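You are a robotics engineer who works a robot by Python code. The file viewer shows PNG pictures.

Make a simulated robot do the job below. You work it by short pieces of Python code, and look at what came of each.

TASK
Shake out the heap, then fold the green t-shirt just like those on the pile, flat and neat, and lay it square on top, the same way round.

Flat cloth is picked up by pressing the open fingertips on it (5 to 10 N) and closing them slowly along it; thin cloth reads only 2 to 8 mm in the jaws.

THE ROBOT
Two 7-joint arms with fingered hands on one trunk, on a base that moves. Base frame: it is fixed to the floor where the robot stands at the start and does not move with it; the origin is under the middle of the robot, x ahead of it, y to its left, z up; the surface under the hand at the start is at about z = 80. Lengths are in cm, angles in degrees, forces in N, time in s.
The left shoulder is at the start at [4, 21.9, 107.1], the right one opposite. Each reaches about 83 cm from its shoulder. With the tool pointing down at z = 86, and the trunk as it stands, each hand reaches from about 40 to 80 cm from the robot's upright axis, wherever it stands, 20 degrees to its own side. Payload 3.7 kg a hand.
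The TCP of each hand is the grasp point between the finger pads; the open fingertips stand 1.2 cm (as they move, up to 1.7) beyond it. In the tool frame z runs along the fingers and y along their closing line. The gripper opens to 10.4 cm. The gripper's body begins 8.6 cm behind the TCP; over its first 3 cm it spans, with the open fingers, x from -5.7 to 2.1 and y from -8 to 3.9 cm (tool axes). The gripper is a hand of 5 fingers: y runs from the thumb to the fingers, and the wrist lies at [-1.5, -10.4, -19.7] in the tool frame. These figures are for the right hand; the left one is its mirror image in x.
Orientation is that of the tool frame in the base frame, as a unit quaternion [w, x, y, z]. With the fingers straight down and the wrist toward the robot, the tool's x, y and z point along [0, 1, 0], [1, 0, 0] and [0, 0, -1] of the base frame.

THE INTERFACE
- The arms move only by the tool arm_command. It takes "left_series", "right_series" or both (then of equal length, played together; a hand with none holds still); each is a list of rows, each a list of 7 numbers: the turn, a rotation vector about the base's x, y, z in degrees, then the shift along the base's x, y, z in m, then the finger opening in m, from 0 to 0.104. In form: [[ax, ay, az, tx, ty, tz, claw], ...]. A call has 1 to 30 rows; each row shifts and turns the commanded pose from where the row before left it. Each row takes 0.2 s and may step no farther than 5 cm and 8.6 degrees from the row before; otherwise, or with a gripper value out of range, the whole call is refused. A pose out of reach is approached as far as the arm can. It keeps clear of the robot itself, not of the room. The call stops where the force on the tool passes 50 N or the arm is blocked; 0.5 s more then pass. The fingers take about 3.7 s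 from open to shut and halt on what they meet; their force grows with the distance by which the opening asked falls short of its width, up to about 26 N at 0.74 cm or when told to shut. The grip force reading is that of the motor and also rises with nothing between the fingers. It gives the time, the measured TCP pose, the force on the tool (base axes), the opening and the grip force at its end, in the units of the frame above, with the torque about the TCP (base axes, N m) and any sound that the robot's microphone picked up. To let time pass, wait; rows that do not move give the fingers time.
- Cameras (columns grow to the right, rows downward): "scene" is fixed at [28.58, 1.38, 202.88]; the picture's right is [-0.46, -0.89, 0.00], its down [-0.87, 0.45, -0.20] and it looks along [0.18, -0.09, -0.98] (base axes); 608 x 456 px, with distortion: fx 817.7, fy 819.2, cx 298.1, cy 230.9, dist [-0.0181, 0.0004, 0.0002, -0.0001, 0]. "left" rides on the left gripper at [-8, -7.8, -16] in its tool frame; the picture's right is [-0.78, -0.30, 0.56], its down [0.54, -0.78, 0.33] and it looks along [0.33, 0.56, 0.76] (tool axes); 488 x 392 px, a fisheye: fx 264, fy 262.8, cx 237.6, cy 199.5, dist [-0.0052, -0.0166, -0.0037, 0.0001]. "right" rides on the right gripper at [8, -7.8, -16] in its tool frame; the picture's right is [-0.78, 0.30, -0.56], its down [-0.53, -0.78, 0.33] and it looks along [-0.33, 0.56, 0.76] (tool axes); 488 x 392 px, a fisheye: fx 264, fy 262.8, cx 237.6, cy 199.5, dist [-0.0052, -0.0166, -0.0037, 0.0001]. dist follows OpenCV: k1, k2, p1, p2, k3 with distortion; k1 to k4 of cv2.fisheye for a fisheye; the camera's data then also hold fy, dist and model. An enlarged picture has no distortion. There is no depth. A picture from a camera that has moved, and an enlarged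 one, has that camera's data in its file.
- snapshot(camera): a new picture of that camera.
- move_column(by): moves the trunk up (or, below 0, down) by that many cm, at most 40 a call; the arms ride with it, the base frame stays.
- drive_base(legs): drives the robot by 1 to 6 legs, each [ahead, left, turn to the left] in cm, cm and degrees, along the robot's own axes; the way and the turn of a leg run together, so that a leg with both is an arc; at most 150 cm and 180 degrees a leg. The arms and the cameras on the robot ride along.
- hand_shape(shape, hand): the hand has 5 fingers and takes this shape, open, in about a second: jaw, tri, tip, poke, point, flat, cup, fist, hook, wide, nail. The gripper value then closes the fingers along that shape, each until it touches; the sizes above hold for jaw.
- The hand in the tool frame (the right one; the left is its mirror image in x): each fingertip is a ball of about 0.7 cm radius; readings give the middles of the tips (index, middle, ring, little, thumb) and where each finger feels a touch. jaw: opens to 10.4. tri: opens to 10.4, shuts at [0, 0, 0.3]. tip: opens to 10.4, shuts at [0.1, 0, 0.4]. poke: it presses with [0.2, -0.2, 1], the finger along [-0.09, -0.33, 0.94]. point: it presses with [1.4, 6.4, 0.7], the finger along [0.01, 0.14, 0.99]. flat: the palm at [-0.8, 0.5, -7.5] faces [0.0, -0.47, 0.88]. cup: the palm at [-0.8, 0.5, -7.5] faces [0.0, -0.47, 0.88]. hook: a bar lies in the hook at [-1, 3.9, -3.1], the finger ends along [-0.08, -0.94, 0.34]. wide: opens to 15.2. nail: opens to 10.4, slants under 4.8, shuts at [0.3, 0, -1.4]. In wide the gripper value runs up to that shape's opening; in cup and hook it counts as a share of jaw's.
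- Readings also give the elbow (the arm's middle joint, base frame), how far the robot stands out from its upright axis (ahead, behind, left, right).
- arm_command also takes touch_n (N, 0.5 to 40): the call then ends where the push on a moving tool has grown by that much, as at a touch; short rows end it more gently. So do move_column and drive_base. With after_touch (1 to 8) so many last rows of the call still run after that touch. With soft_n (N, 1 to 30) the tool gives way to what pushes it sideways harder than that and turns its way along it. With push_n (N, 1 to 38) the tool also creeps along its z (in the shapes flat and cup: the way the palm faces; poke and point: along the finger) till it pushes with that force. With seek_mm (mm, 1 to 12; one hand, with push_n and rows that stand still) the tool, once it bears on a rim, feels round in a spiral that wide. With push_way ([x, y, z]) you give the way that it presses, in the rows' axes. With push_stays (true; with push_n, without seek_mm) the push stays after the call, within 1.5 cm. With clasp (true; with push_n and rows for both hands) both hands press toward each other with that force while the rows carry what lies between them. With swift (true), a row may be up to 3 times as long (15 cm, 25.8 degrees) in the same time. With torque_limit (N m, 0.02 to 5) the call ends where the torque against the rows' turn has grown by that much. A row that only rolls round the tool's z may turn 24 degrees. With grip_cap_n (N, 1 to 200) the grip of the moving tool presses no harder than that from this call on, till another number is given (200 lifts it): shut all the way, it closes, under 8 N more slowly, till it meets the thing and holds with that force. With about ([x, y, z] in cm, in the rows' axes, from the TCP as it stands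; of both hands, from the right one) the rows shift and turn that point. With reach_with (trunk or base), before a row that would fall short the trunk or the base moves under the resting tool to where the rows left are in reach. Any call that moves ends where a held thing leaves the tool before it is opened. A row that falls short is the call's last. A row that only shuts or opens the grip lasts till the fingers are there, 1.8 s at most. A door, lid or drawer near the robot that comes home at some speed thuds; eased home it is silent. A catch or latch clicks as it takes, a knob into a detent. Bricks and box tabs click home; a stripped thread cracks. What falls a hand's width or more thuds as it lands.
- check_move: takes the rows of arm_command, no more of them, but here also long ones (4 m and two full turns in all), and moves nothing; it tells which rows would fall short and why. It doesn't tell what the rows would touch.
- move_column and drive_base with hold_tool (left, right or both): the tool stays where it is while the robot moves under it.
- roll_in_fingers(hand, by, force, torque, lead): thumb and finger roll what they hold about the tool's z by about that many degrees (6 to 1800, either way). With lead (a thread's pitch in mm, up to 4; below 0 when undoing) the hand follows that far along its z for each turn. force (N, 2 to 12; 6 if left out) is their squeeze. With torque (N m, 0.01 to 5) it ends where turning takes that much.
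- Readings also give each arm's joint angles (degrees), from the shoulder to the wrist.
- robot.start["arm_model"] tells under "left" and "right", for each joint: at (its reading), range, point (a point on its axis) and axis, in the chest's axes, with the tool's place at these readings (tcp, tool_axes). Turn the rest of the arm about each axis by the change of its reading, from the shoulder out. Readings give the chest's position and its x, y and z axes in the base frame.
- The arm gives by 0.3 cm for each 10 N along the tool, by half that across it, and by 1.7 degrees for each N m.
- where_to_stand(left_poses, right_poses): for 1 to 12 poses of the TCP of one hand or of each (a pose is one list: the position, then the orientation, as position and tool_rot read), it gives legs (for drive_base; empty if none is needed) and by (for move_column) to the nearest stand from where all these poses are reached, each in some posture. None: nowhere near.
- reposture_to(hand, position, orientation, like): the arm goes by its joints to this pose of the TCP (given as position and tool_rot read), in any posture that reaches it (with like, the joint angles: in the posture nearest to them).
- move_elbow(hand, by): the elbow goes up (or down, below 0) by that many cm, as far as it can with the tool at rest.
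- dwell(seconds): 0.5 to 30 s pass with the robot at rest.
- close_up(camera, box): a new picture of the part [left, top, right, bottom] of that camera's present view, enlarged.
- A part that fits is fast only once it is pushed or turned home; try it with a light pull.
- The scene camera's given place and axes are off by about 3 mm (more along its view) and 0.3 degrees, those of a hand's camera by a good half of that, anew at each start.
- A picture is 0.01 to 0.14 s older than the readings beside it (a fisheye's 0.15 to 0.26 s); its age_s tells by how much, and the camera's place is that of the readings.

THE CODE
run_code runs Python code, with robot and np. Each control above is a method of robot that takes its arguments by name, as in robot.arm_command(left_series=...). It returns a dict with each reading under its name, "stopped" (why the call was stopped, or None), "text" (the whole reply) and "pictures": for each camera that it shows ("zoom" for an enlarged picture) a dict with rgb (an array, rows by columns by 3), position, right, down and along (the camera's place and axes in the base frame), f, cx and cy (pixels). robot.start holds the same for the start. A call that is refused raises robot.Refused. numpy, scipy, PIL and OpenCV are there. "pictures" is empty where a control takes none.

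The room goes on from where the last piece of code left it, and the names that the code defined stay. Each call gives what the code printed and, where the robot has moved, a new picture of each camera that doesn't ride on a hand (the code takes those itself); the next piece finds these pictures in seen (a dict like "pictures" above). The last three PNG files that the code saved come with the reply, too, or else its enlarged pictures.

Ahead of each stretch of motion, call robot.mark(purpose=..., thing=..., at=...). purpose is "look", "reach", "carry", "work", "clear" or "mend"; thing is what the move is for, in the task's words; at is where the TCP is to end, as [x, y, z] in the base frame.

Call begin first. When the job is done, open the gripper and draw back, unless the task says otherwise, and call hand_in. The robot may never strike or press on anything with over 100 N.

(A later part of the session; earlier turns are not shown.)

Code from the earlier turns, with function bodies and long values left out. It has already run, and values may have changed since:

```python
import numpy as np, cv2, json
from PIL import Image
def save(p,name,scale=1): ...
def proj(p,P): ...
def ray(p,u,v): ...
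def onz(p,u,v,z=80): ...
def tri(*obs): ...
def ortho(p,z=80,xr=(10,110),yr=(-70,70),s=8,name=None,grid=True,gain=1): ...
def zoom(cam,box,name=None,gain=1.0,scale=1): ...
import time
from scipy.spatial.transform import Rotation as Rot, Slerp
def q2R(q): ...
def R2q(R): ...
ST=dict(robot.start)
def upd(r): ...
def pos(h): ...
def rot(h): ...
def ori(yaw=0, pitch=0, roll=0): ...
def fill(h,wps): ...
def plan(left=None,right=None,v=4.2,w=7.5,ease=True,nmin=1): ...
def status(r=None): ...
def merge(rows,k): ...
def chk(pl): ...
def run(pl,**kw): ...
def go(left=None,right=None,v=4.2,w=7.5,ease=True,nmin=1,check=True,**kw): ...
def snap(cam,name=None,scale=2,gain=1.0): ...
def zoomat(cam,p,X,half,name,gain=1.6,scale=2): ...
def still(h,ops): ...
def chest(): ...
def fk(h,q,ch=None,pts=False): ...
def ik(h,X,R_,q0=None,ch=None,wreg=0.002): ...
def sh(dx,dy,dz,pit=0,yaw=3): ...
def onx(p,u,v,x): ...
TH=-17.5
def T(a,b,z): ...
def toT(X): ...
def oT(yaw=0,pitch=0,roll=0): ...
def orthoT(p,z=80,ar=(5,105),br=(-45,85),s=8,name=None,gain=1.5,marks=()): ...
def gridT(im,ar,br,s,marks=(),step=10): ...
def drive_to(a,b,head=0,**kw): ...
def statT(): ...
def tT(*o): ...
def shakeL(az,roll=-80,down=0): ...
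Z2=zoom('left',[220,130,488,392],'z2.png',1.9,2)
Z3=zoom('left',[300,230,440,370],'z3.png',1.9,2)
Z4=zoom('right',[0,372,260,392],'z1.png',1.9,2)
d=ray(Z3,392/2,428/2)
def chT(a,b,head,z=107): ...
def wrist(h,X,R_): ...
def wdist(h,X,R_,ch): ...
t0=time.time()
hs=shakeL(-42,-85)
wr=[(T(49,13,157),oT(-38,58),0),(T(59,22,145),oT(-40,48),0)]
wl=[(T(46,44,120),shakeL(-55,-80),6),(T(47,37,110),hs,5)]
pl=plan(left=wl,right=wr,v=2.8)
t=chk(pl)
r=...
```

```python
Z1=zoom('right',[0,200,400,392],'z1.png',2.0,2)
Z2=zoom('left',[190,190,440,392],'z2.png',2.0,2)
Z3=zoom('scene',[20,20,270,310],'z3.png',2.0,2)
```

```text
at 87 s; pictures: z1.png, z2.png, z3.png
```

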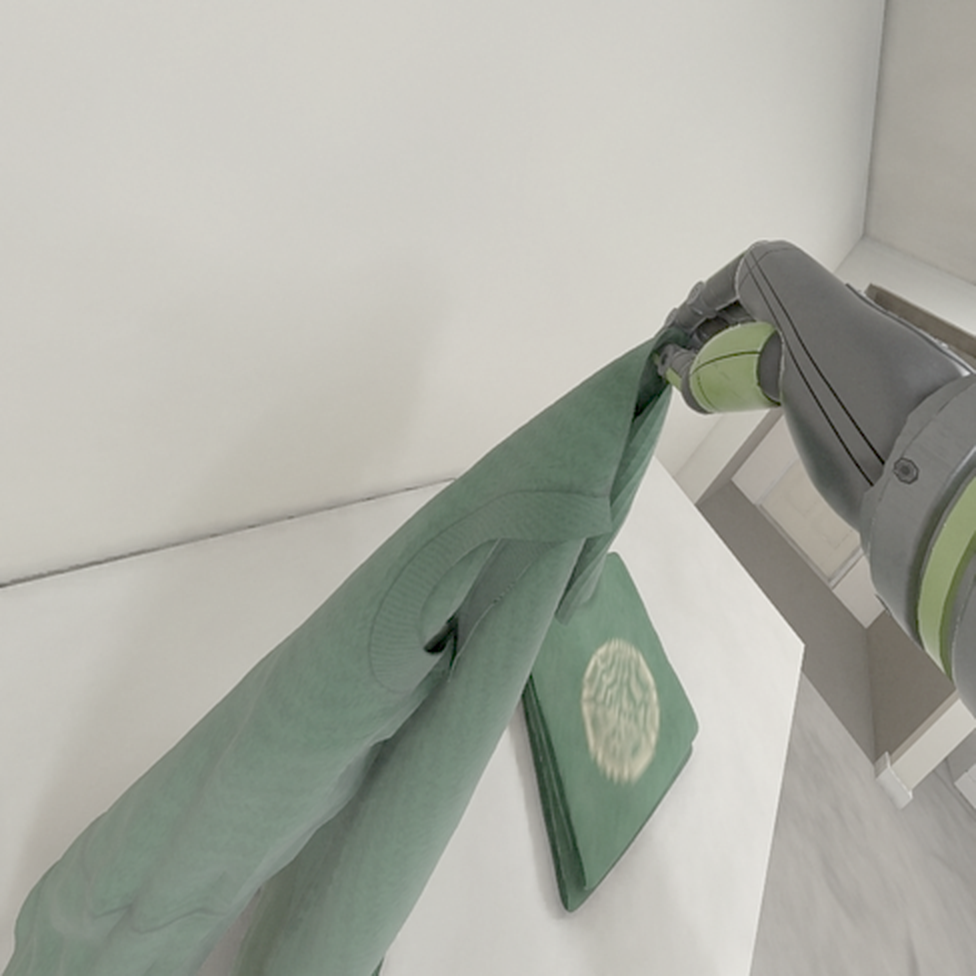

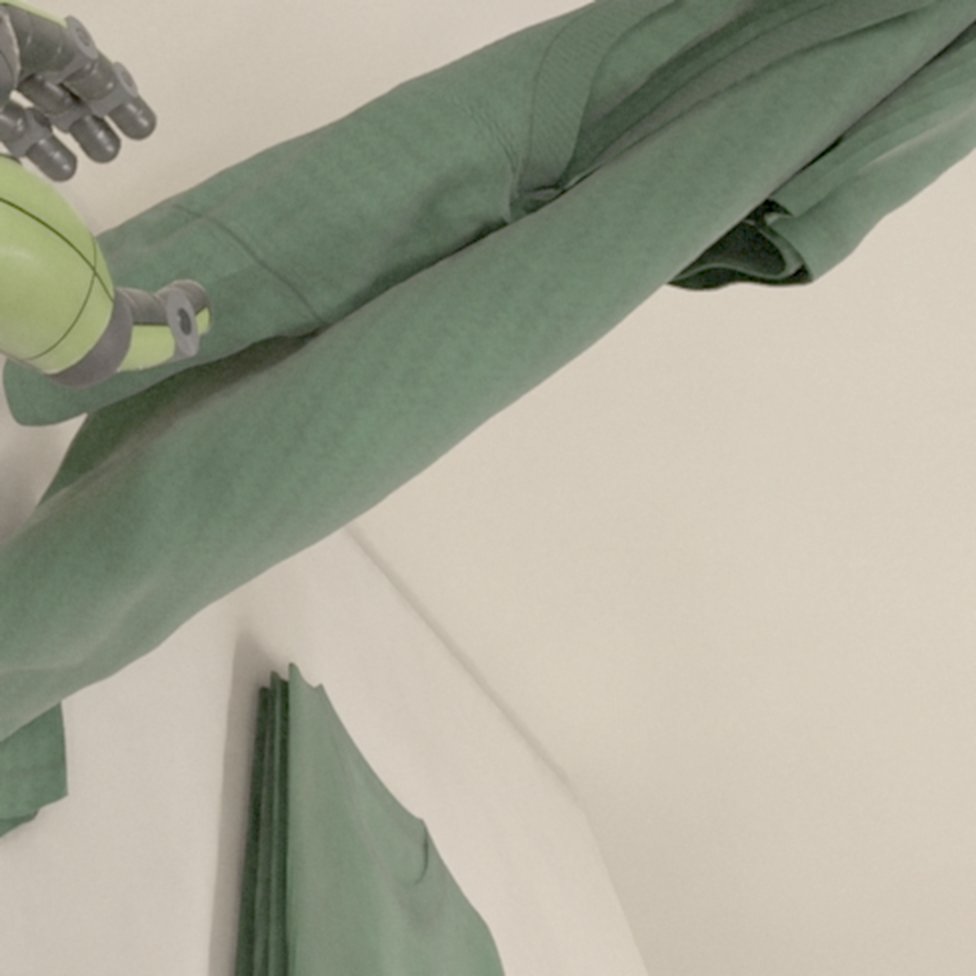

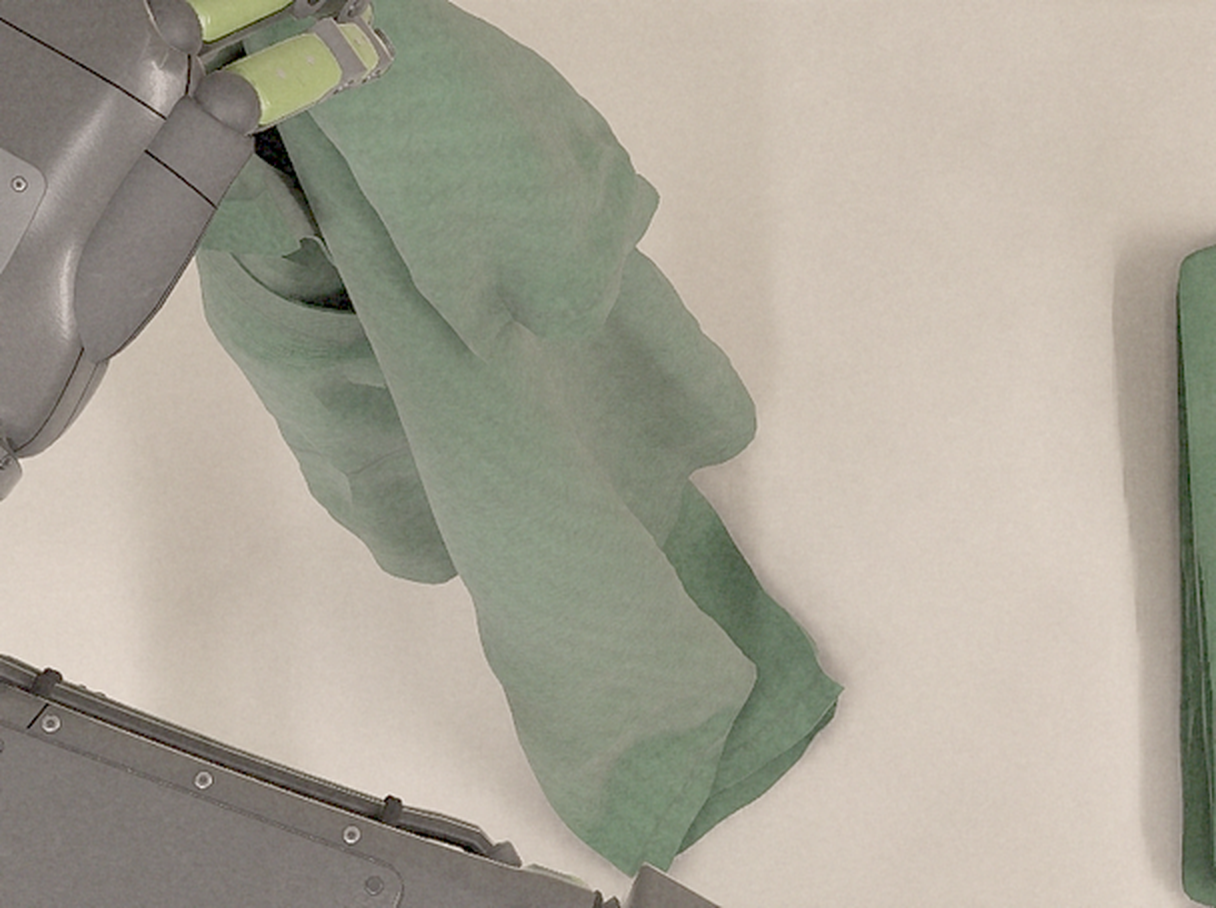

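```python
print('seam end',tT((Z2,322,324),(Z1,224,913)))
print('seam mid',tT((Z2,262,265),(Z1,135,905)),tT((Z2,262,265),(Z1,135,905),(Z3,348,478)))
print('seam far',tT((Z2,180,205),(Z1,50,935)))
print('collar base',tT((Z2,510,220),(Z1,380,740)))
print(toT(Z1['position']),toT(Z2['position']))
import matplotlib; matplotlib.use('Agg'); import matplotlib.pyplot as plt
def slice_plot(curves,zs,name,lim=((40,72),(8,40))):
    fig,axs=plt.subplots(1,len(zs),figsize=(6*len(zs),6))
    for ax,z in zip(np.atleast_1d(axs),zs):
        for lab,p,pts,col in curves:
            pts=np.array(pts,float); o=toT(p['position']); 
            tt=np.linspace(0,len(pts)-1,60); pp=np.c_[np.interp(tt,range(len(pts)),pts[:,0]),np.interp(tt,range(len(pts)),pts[:,1])]
            Q=np.array([toT(onz(p,u/2,v/2,z)) for u,v in pp if (ray(p,u/2,v/2)[2]*(z-o[2])>0)])
            if len(Q): ax.plot(Q[:,1],Q[:,0],col,label=lab)
        ax.set_xlim(lim[1][1],lim[1][0]); ax.set_ylim(*lim[0]); ax.set_aspect('equal'); ax.grid(); ax.set_title(f'z={z}'); ax.legend(fontsize=7)
    plt.tight_layout(); plt.savefig(name,dpi=75); plt.close()
curves=[('R fin edge',Z1,[(455,660),(380,745),(350,805),(285,865),(224,915),(190,975)],'r-'),
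('R body left',Z1,[(380,745),(350,805),(270,890),(240,975)],'r:'),
('R body right',Z1,[(560,600),(470,790),(380,975)],'r--'),
('R outer left',Z1,[(400,530),(250,675),(130,800),(25,900),(12,975)],'m-'),
('L fin edge',Z2,[(510,222),(400,270),(322,326),(230,355),(90,412)],'b-'),
('L body left',Z2,[(560,200),(440,265),(322,332),(200,410),(50,505)],'b:'),
('L body right',Z2,[(780,190),(560,370),(350,520),(160,645),(0,735)],'b--'),
('L outer',Z2,[(560,10),(400,80),(250,160),(100,235)],'c-'),
('S body left',Z3,[(275,125),(355,310),(455,570),(520,750),(630,875)],'g-'),
('S fin outer',Z3,[(200,260),(215,340),(310,500),(385,575),(455,578)],'g--'),
('S body right',Z3,[(480,360),(560,430),(660,545),(755,670)],'y-')]
slice_plot(curves,[112,108,104],'s.png')
```

```text
seam end (array([ 56.32,  26.84, 109.28]), array([1.84, 1.84]))
seam mid (array([ 59.6 ,  29.3 , 107.89]), array([1.73, 1.73])) (array([ 58.55,  29.47, 108.01]), array([1.48, 2.21, 1.2 ]))
seam far (array([ 61.83,  32.49, 105.62]), array([0.27, 0.27]))
collar base (array([ 56.82,  25.12, 118.96]), array([0.85, 0.85]))
[ 50.96  39.17 150.12] [ 29.35  41.36 117.34]
Traceback (most recent call last):
  File "code37", line 7, in <module>
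    import matplotlib; matplotlib.use('Agg'); import matplotlib.pyplot as plt
    ^^^^^^^^^^^^^^^^^
ModuleNotFoundError: No module named 'matplotlib'
at 87 s; pictures: none, as the robot has not moved
```

```python
def slice_plot(curves,zs,name,ar=(44,70),br=(12,38),s=20):
    ims=[]
    for z in zs:
        im=gridT(np.full((int((ar[1]-ar[0])*s),int((br[1]-br[0])*s),3),255,np.uint8),ar,br,s,step=2)
        for k,(lab,p,pts,col) in enumerate(curves):
            pts=np.array(pts,float); o=p['position']
            tt=np.linspace(0,len(pts)-1,200); pp=np.c_[np.interp(tt,range(len(pts)),pts[:,0]),np.interp(tt,range(len(pts)),pts[:,1])]
            Q=[toT(onz(p,u/2,v/2,z)) for u,v in pp if (ray(p,u/2,v/2)[2]*(z-o[2])>0)]
            Q=np.array([[(br[1]-q[1])*s,(ar[1]-q[0])*s] for q in Q]).clip(-3000,3000).astype(np.int32)
            if len(Q)>1:
                cv2.polylines(im,[Q],False,col,1,cv2.LINE_AA)
                ins=[q for q in Q if 30<q[0]<im.shape[1]-70 and 20<q[1]<im.shape[0]-10]
                if ins: cv2.putText(im,lab,tuple(int(c) for c in ins[-1 if k%2 else 0]),0,0.4,col,1)
        cv2.putText(im,f'z={z}',(230,40),0,0.7,(0,0,0),2); ims.append(im)
    Image.fromarray(np.hstack(ims)).save(name)
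RD,BL,GR,MG,CY,OR=(220,0,0),(0,0,220),(0,140,0),(200,0,200),(0,150,170),(220,130,0)
curves=[('Rfin',Z1,[(455,660),(380,745),(350,805),(285,865),(224,915),(190,975)],RD),
('RbodyL',Z1,[(380,745),(350,805),(270,890),(240,975)],OR),
('RbodyR',Z1,[(560,600),(470,790),(380,975)],OR),
('Router',Z1,[(400,530),(250,675),(130,800),(25,900),(12,975)],MG),
('Lfin',Z2,[(510,222),(400,270),(322,326),(230,355),(90,412)],BL),
('LbodyL',Z2,[(560,200),(440,265),(322,332),(200,410),(50,505)],CY),
('LbodyR',Z2,[(780,190),(560,370),(350,520),(160,645),(0,735)],CY),
('Louter',Z2,[(560,10),(400,80),(250,160),(100,235)],BL),
('SbodyL',Z3,[(275,125),(355,310),(455,570),(520,750),(630,875)],GR),
('Sfin',Z3,[(200,260),(215,340),(310,500),(385,575),(455,578)],GR),
('SbodyR',Z3,[(480,360),(560,430),(660,545),(755,670)],GR)]
slice_plot(curves,[112,108],'s.png')
Z4=zoom('left',[255,245,375,345],'z2.png',2.2,2)
```

```text
at 87 s; pictures: s.png, z2.png
```

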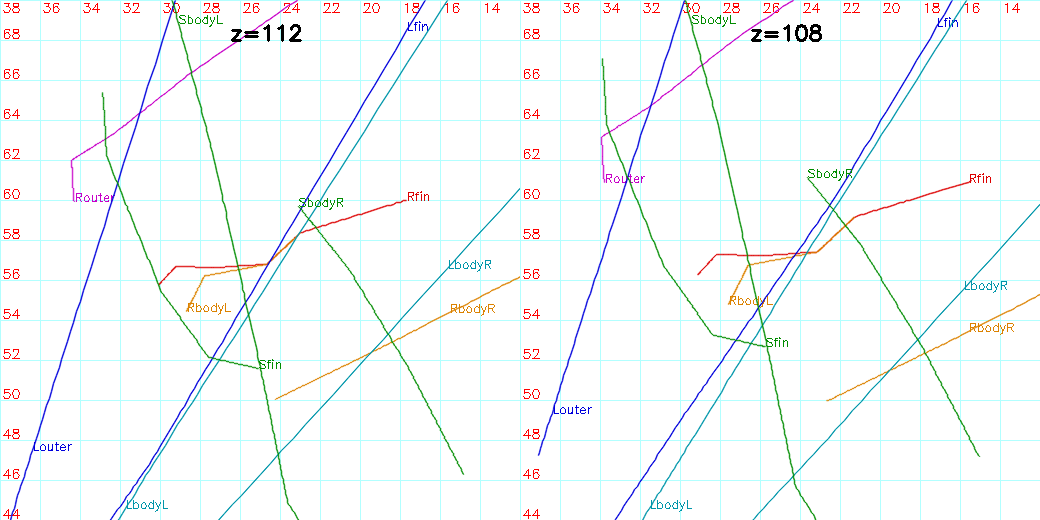

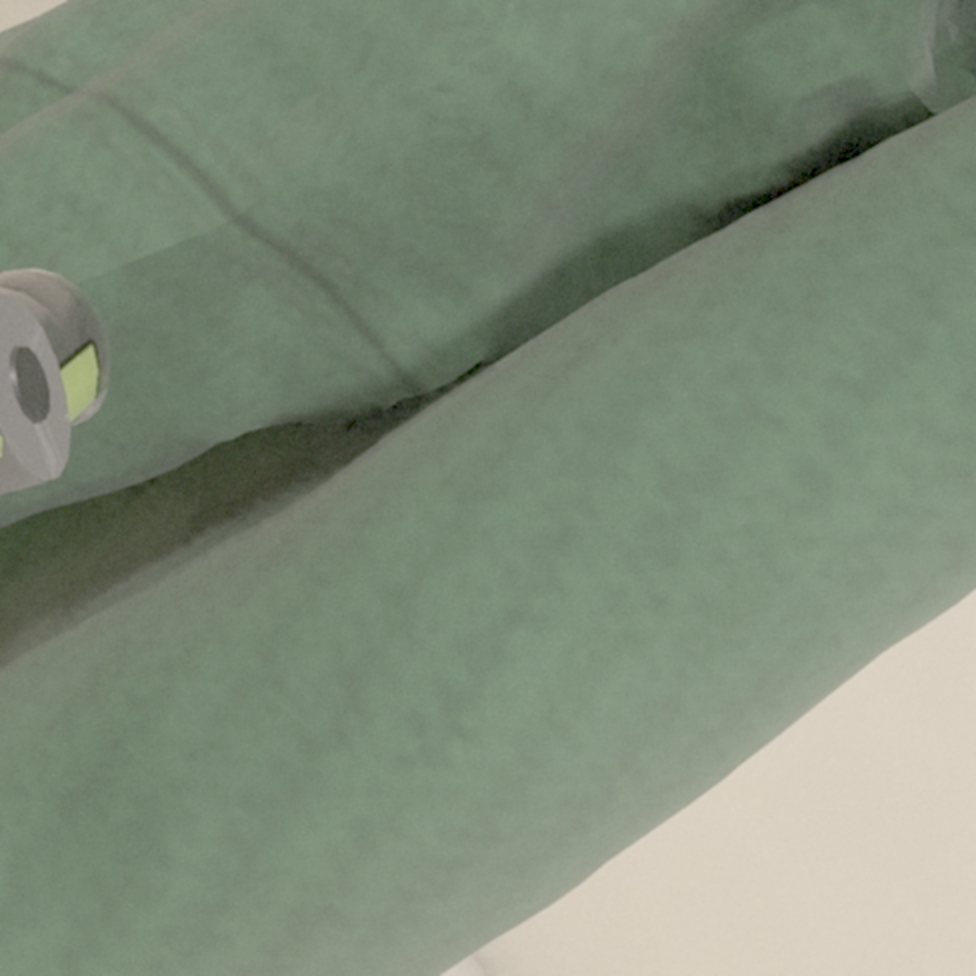

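```python
hs=shakeL(-22,-88)
pl=plan(left=[(T(53.3,31,105.5),hs,6)],v=2.5); t=chk(pl); print(t)
if 'every row' in t:
    r=run(pl); statT(); print(toT(ST['left_elbow']))
    Rc=snap('right'); Lc=snap('left')
    Z1=zoom('right',[0,200,400,392],None); Z2=zoom('left',[190,170,380,360],'z2.png',2.2,2); Z3=zoom('scene',[20,60,230,260],'z3.png',2.0,2)
    curves=[]
    Image.fromarray(np.clip(255*(np.asarray(Z1['rgb'])/255.)**.5,0,255).astype(np.uint8)).resize((976,976),Image.LANCZOS).save('z1.png')
```

```text
every row is in reach
left fingertips at the last pose, as now bent (base frame): [[62.5, 15.7, 106.3], [62.5, 15.8, 104.6], [62.3, 16.2, 102.9], [61.6, 17.1, 101.4], [58.3, 10.8, 105.4]]
rows=6 wall=50.4
t 89.1 stopped None base [-0.27 27.04] -0.1 chest z 119.19
  left [ 53.3   30.99 105.53] F [-0.8 -0.4  0.6] op 5.86 g 0.1 q [29.8, 11.2, -57.3, 112.2, -53.7, -83.7, 151.8]
  right [ 58.85  21.99 145.06] F [-0.2 -0.1 -0.9] op 0.0 g 26.4 q [134.5, -7.6, -99.5, 49.6, -134.1, 101.2, -106.0]
[19.93 53.47 92.5 ]
at 89 s; pictures: scene, z2.png, z3.png, z1.png
```

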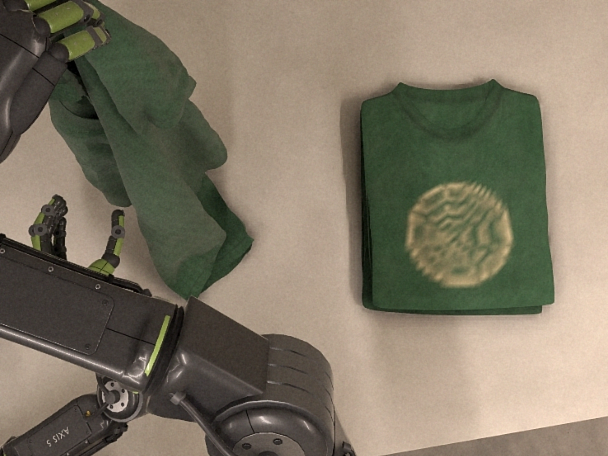

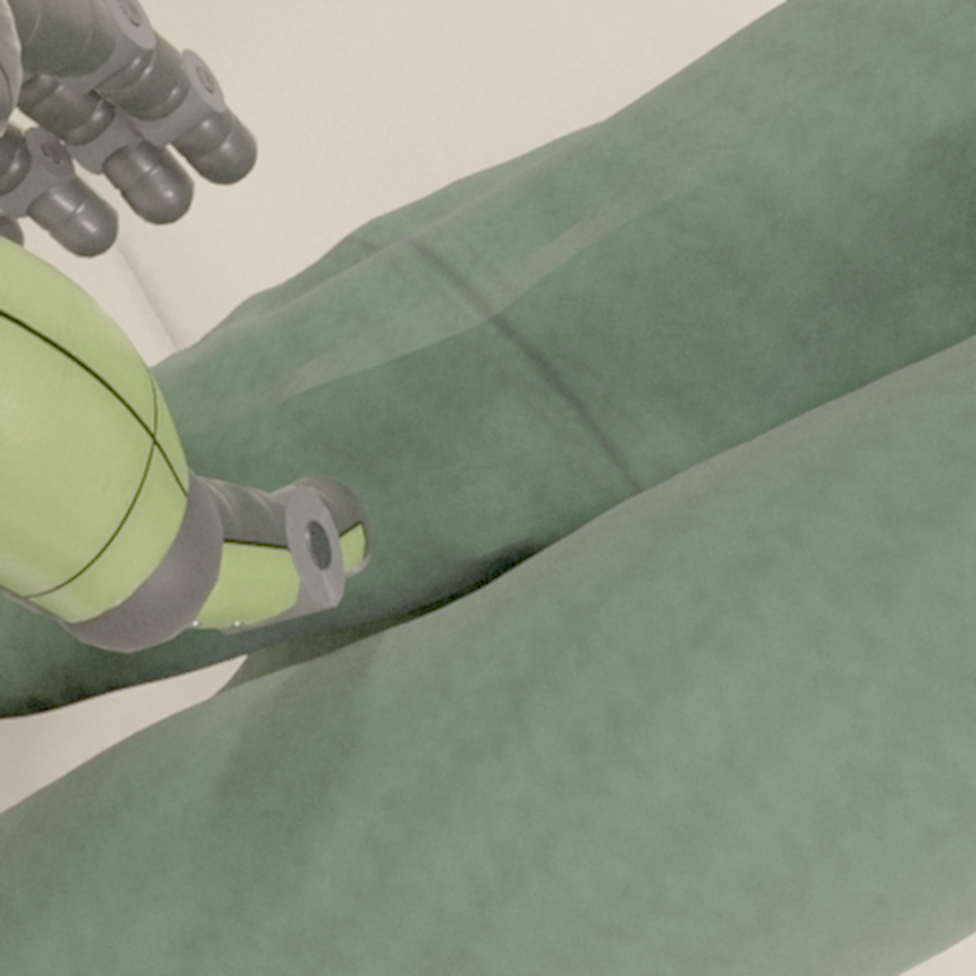

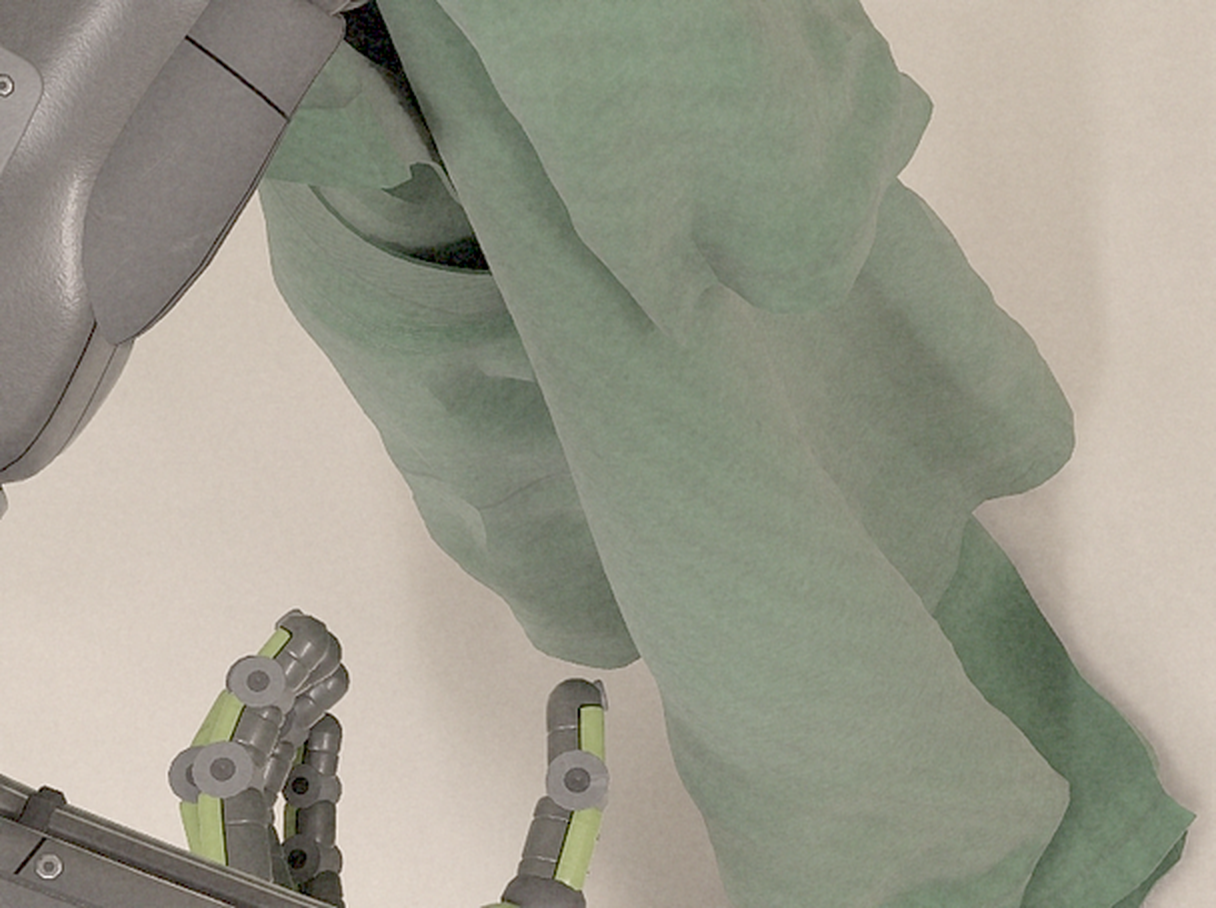

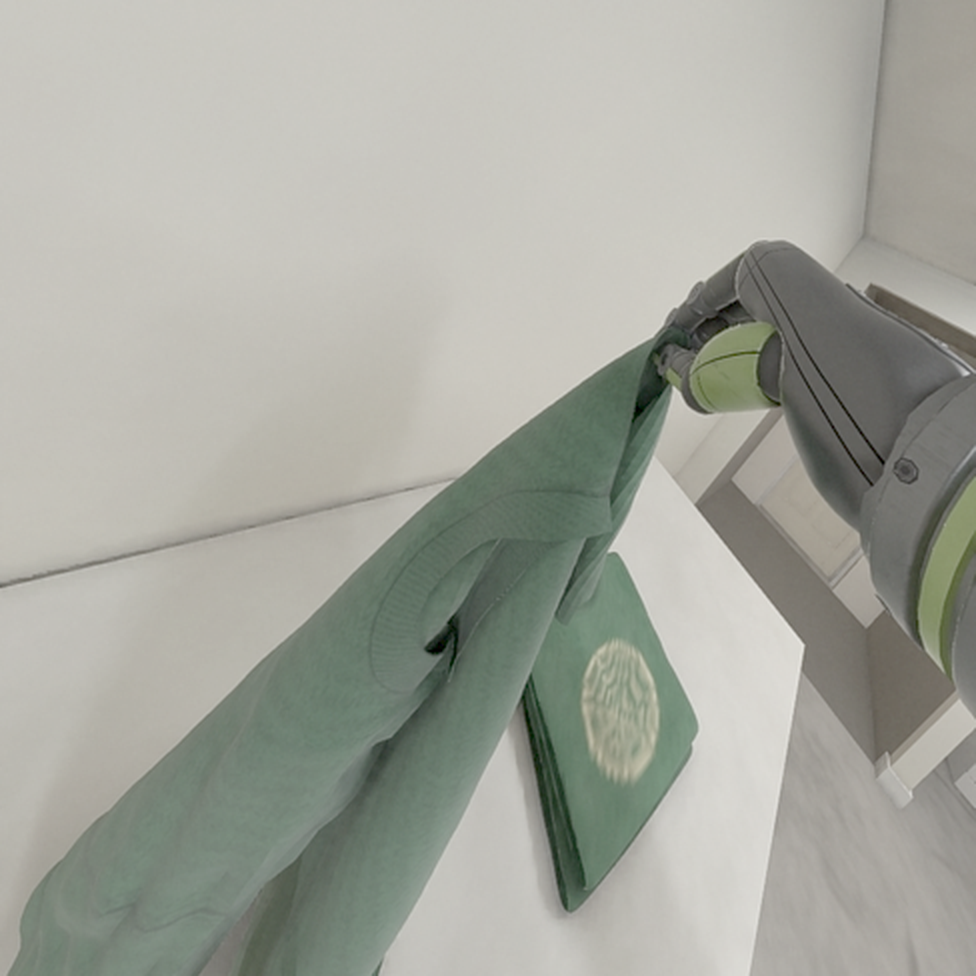

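```python
th=pos('left')+rot('left').apply(ST['left_fingertips'][4]); print(toT(th),proj(Z3,th)*2,proj(Z2,th)*2)
print('kink',tT((Z2,495,320),(Z4,240,220),(Z3,478,508)),tT((Z2,495,320),(Z4,240,220)),tT((Z2,495,320),(Z3,478,508)))
print('far',tT((Z2,410,245),(Z4,75,95),(Z3,445,490)))
curves=[('Rfin',Z1,[(455,660),(380,745),(350,805),(285,865),(224,915),(190,975)],RD),
('RbodyL',Z1,[(380,745),(350,805),(270,890),(240,975)],OR),
('Lfin',Z2,[(640,490),(540,550),(430,610),(250,653),(0,715)],BL),
('LbodyL',Z2,[(970,335),(640,490),(430,615),(220,690),(0,820)],CY),
('L0fin',Z4,[(490,365),(350,420),(260,430),(0,522)],MG),
('L0body',Z4,[(970,100),(490,365),(300,490),(0,660)],(100,100,100)),
('SbodyL',Z3,[(400,60),(490,270),(640,660),(720,900)],GR),
('Sfin',Z3,[(270,260),(420,510),(530,650),(620,668)],GR)]
slice_plot(curves,[108,104],'s.png')
for s in (20,22,24,26): print(toT(Z2['position']+ray(Z2,640/2,490/2)*s),proj(Z4,Z2['position']+ray(Z2,640/2,490/2)*s)*2,proj(Z3,Z2['position']+ray(Z2,640/2,490/2)*s)*2)
```

```text
[ 52.17  27.42 105.25] [592.44409292 708.21303466] [319.86288899 522.28867479]
kink (array([ 57.11,  28.78, 108.64]), array([0.25, 0.05, 0.29])) (array([ 57.56,  28.53, 108.47]), array([0.01, 0.01])) (array([ 57.13,  28.8 , 108.63]), array([0.27, 0.27]))
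far (array([ 58.72,  30.96, 107.18]), array([0.38, 0.88, 0.84]))
[ 54.59  25.05 109.58] [427.43512826 429.61335572] [635.65326024 566.92572498]
[ 56.5   24.61 109.21] [410.42555823 390.9394289 ] [645.40605893 497.87789498]
[ 58.42  24.17 108.84] [395.54366415 357.10310723] [655.00832589 429.89579893]
[ 60.33  23.73 108.47] [382.41372785 327.25013655] [664.46351957 362.95495185]
at 89 s; pictures: s.png
```

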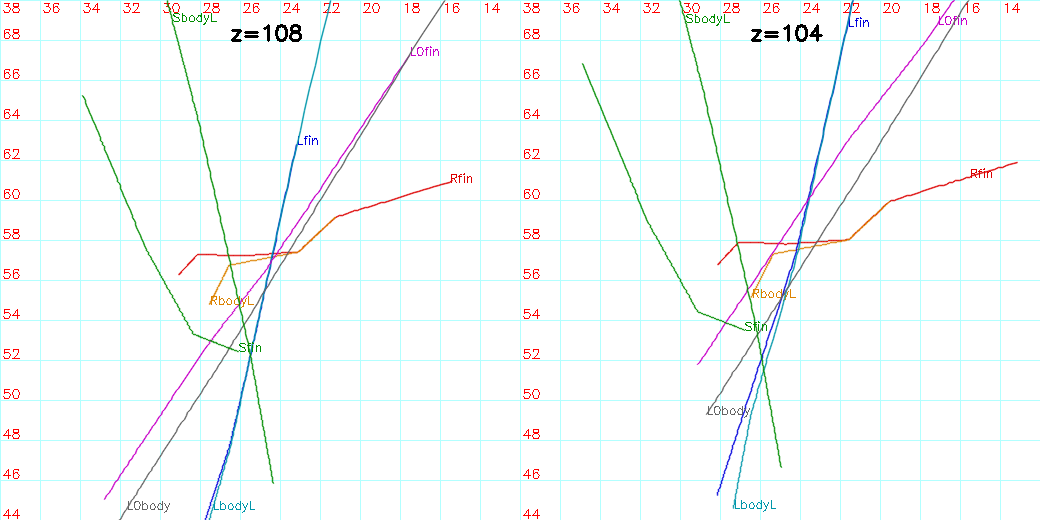

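```python
robot.mark(purpose="mend",thing="green t-shirt (free the other shoulder)",at=T(47.5,28,120).round(1).tolist())
pl=plan(left=[(T(48,29,120),shakeL(-28,-85),6)],right=[(T(58,16,158),oT(-35,60),0)],v=3); t=chk(pl); print(t)
if 'every row' in t:
    r=run(pl); statT(); print(toT(ST['left_elbow']))
    upd(robot.dwell(seconds=1.5))
    Rc=snap('right'); Lc=snap('left')
    Z1=zoom('right',[0,200,400,392],'z1.png',2.0,2); Z2=zoom('left',[190,170,440,392],'z2.png',2.2,2); Z3=zoom('scene',[20,20,270,310],'z3.png',2.0,2)
```

```text
every row is in reach
left fingertips at the last pose, as now bent (base frame): [[57.4, 15.5, 120.9], [57.5, 15.6, 119.2], [57.4, 16.0, 117.5], [56.7, 17.0, 116.0], [52.1, 10.4, 119.6]]
right fingertips at the last pose, as now bent (base frame): [[61.2, -2.7, 159.0], [59.4, -3.0, 158.2], [58.0, -4.0, 158.2], [56.3, -4.0, 159.0], [60.4, -2.0, 158.3]]
rows=8 wall=78.2
t 91.8 stopped None base [-0.27 27.04] -0.1 chest z 119.15
  left [ 48.04  28.97 119.97] F [-0.6 -0.6  0.6] op 5.88 g 0.1 q [41.7, 3.5, -53.3, 129.6, -43.6, -96.2, 126.6]
  right [ 58.01  16.04 158.02] F [-0.2  0.6 -1.5] op 0.0 g 26.2 q [143.0, -1.0, -100.6, 46.7, -137.9, 87.0, -116.8]
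[25.42 49.35 96.3 ]
at 94 s; pictures: scene, z1.png, z2.png, z3.png
```

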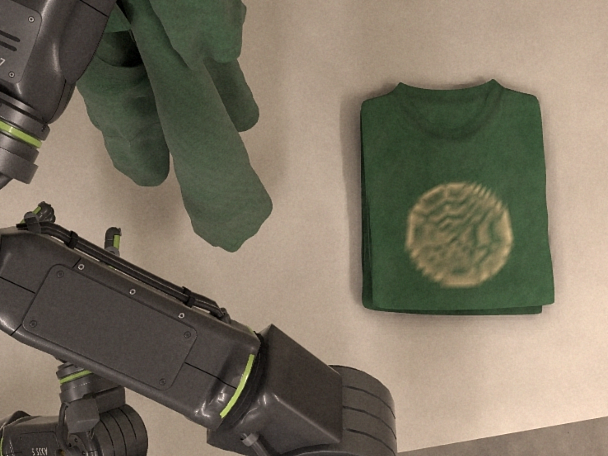

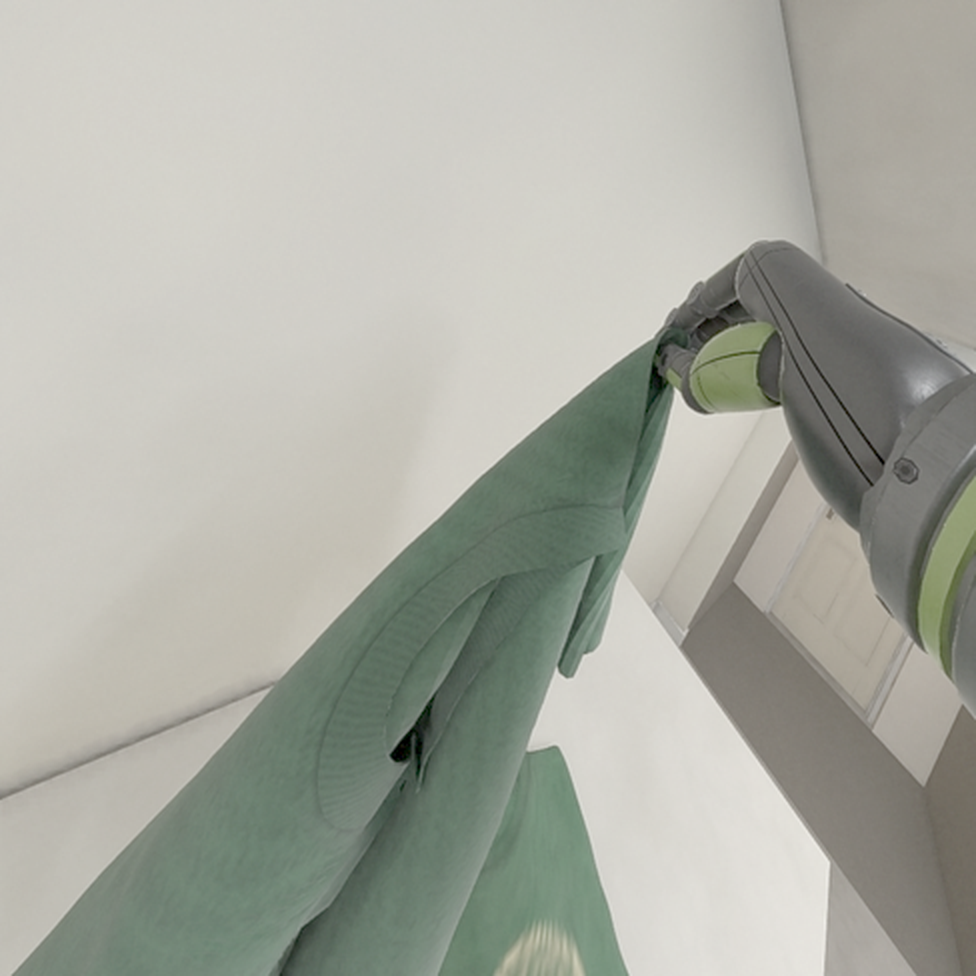

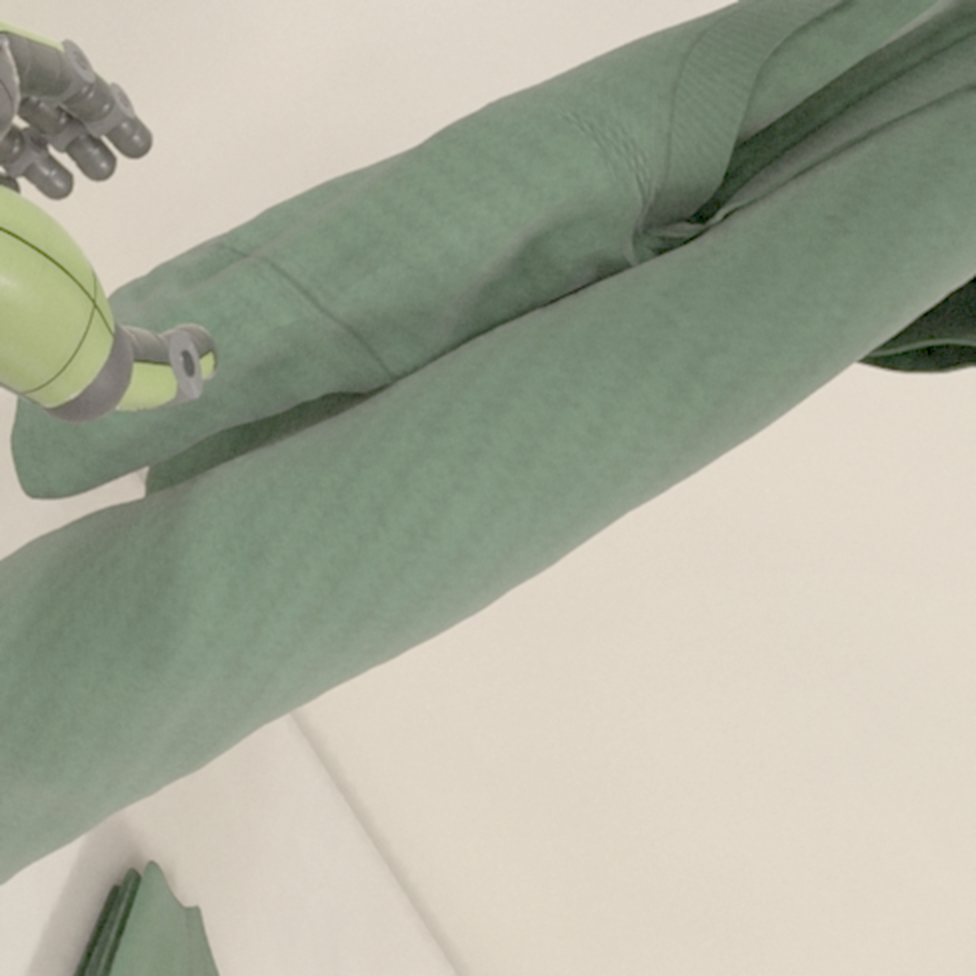

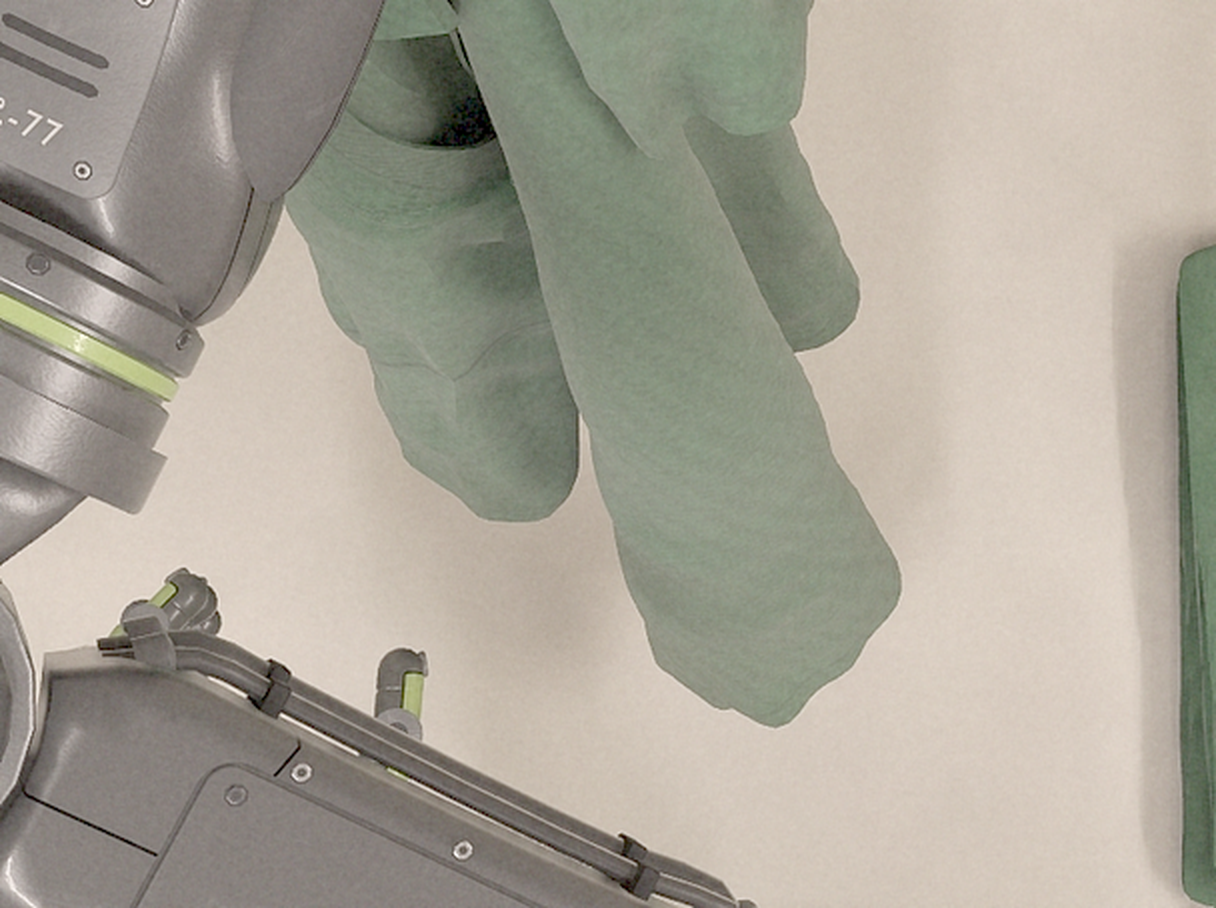

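```python
Z4=zoom('left',[190,245,320,345],'z2.png',2.2,2); Z5=zoom('scene',[85,90,205,200],'z3.png',2.2,2)
print('kink',tT((Z2,330,320),(Z3,457,378)))
print('seam edge',tT((Z2,395,380),(Z3,548,322)))
print('far',tT((Z2,245,255),(Z3,400,360)))
print('tip',tT((Z2,30,495),(Z3,500,520)),tT((Z2,60,497),(Z3,545,520)))
curves=[('Lfin',Z2,[(630,268),(395,382),(320,397),(200,435),(110,480),(50,498)],BL),
('LbodyL',Z2,[(720,225),(395,385),(260,450),(140,500),(0,560)],CY),
('Louter',Z2,[(700,10),(430,140),(200,245),(110,300)],BL),
('LbodyR',Z2,[(860,360),(620,520),(290,712),(0,880)],CY),
('SbodyL',Z3,[(460,30),(540,280),(590,430),(620,570),(655,665)],GR),
('Sfin',Z3,[(290,210),(375,380),(405,455),(480,515),(550,518),(578,470),(578,410)],RD)]
slice_plot(curves,[116,111],'s.png',ar=(42,68),br=(8,34))
```

```text
kink (array([ 55.51,  22.11, 121.7 ]), array([0.41, 0.41]))
seam edge (array([ 56.57,  18.62, 122.27]), array([0.62, 0.62]))
far (array([ 57.55,  25.1 , 119.55]), array([0.45, 0.45]))
tip (array([ 54.8 ,  23.14, 105.22]), array([1.16, 1.16])) (array([ 54.51,  21.81, 106.43]), array([0.5, 0.5]))
at 94 s; pictures: z2.png, z3.png, s.png
```

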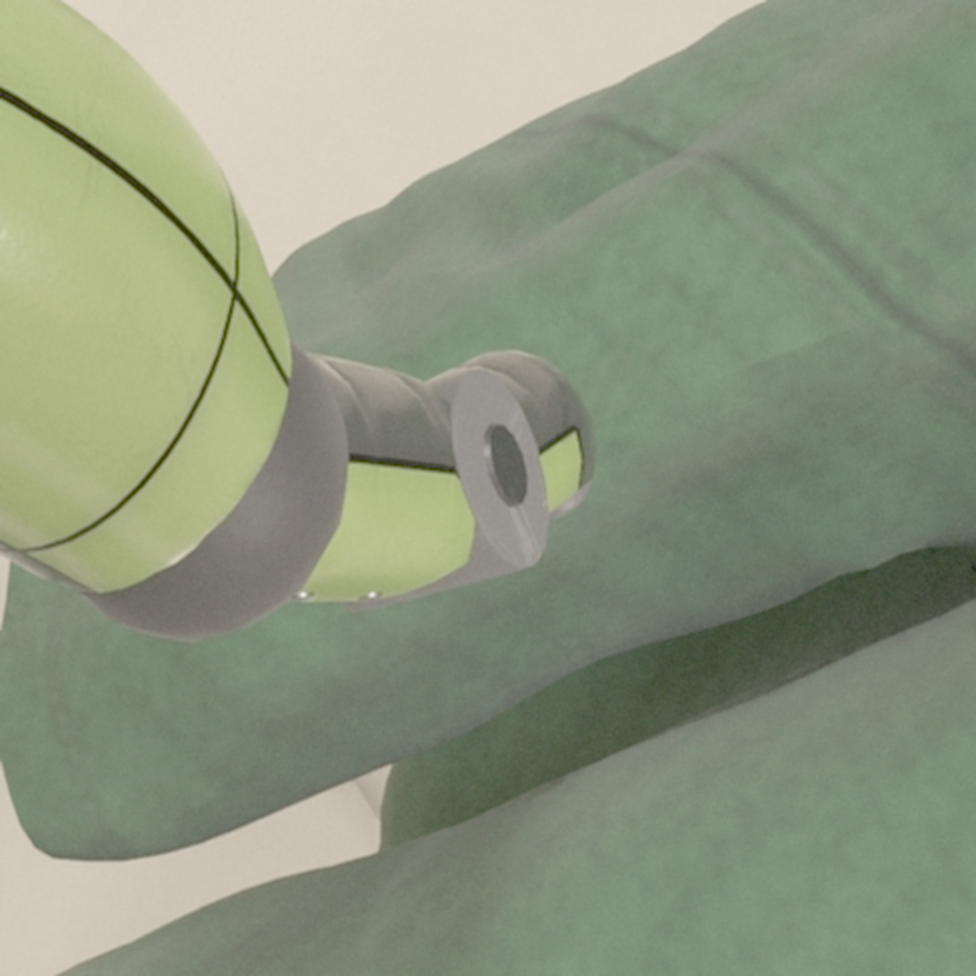

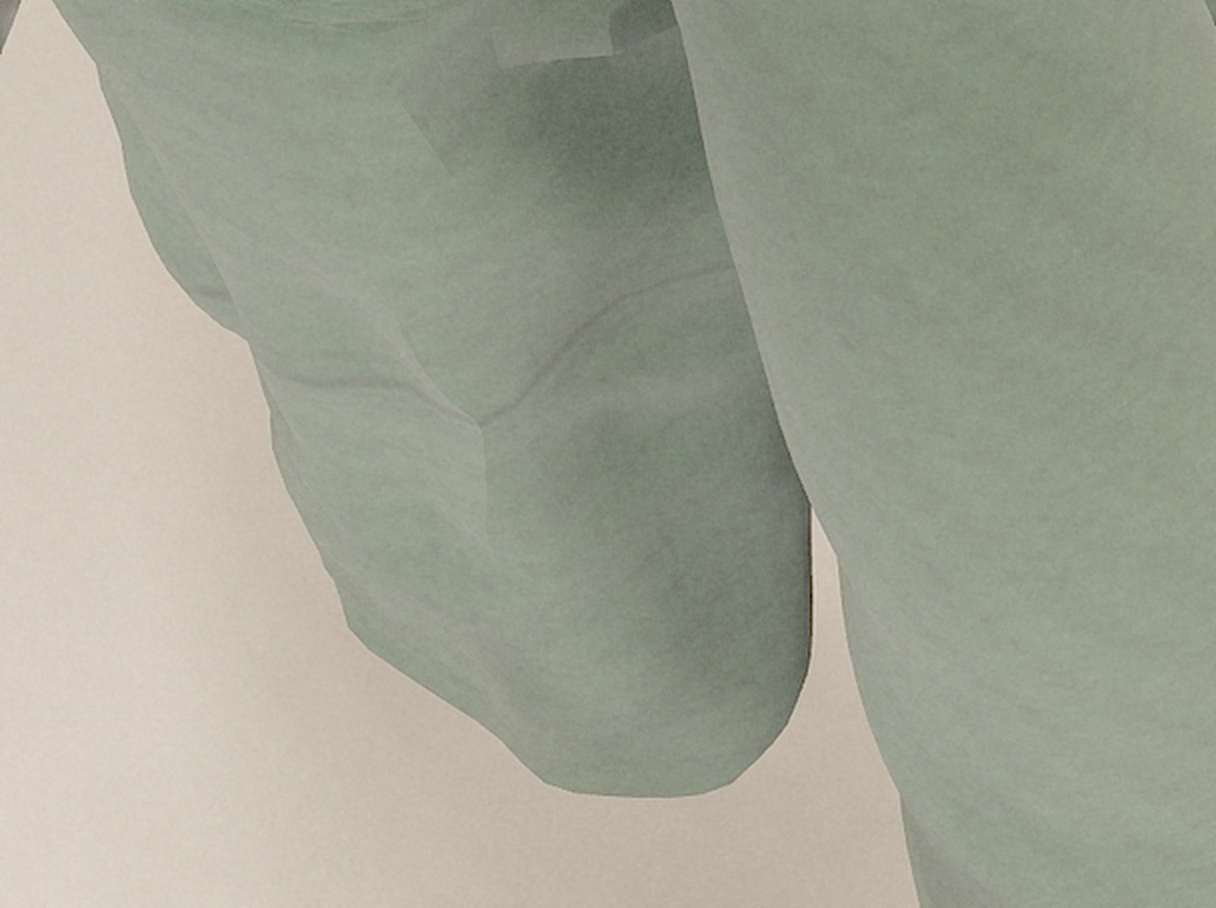

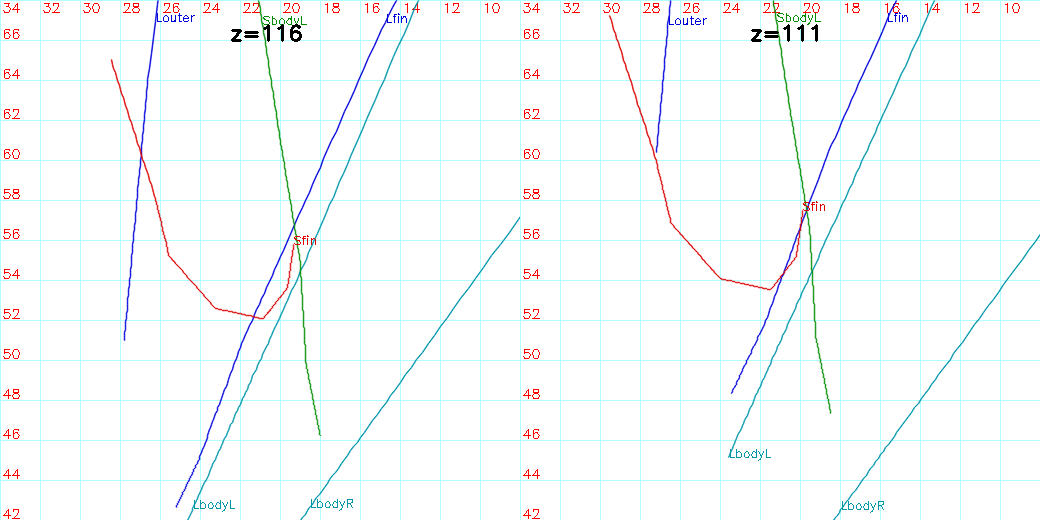

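```python
for az in(-10,0,10,20,30):
  for roll,down in((-88,0),(-60,0),(-88,25),(-50,30)):
    R_=shakeL(az,roll,down); q,e1_,e2_=ik('left',T(57,22,117),R_,wreg=0.001)
    print(az,roll,down,q,e1_,e2_,'elbow',toT(fk('left',q,pts=True)[2][3]).round(0))
```

```text
-10 -88 0 [ 51. -14. -56.  88. -56. -99. 145.] 0.0 0.0 elbow [ 28.  40. 101.]
-10 -60 0 [ 53.  -6. -66.  89. -61. -93. 131.] 0.0 0.0 elbow [ 29.  44. 101.]
-10 -88 25 [  58.  -21.  -47.   85.  -43. -112.  124.] 0.0 0.0 elbow [ 29.  36. 105.]
-10 -50 30 [  60.   -7.  -58.   96.  -36. -102.   97.] 0.0 0.0 elbow [ 31.  43. 104.]
0 -88 0 [  54.  -20.  -57.   76.  -60. -106.  149.] 0.0 0.0 elbow [ 28.  37. 103.]
0 -60 0 [  55.  -12.  -67.   79.  -65. -102.  131.] 0.0 0.0 elbow [ 29.  41. 102.]
0 -88 25 [  60.  -21.  -49.   80.  -45. -113.  130.] 1.04 5.0 elbow [ 29.  36. 106.]
0 -50 30 [  61.  -14.  -58.   87.  -43. -108.   99.] 0.0 0.0 elbow [ 31.  40. 105.]
10 -88 0 [  59.  -21.  -60.   68.  -58. -113.  154.] 0.7 3.3 elbow [ 29.  36. 105.]
10 -60 0 [  58.  -18.  -67.   67.  -67. -109.  132.] 0.0 0.0 elbow [ 29.  37. 104.]
10 -88 25 [  60.  -21.  -50.   76.  -48. -113.  134.] 2.31 11.2 elbow [ 29.  36. 106.]
10 -50 30 [  63.  -20.  -57.   76.  -49. -113.  101.] 0.0 0.0 elbow [ 30.  37. 107.]
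20 -88 0 [  58.  -21.  -59.   66.  -63. -113.  154.] 2.14 10.0 elbow [ 29.  36. 105.]
20 -60 0 [  60.  -21.  -66.   60.  -69. -113.  132.] 0.8 3.4 elbow [ 29.  36. 105.]
20 -88 25 [  59.  -21.  -50.   73.  -51. -113.  138.] 3.62 17.6 elbow [ 29.  36. 105.]
20 -50 30 [  62.  -21.  -57.   72.  -54. -113.  103.] 1.26 5.9 elbow [ 30.  36. 107.]
30 -88 0 [  57.  -21.  -58.   64.  -68. -113.  153.] 3.59 16.6 elbow [ 28.  36. 104.]
30 -60 0 [  59.  -21.  -64.   58.  -74. -113.  129.] 2.26 9.6 elbow [ 29.  36. 105.]
30 -88 25 [  59.  -21.  -49.   70.  -55. -113.  140.] 4.96 24.1 elbow [ 29.  36. 105.]
30 -50 30 [  61.  -21.  -56.   69.  -59. -113.  104.] 2.7 12.5 elbow [ 29.  36. 106.]
at 94 s; pictures: none, as the robot has not moved
```

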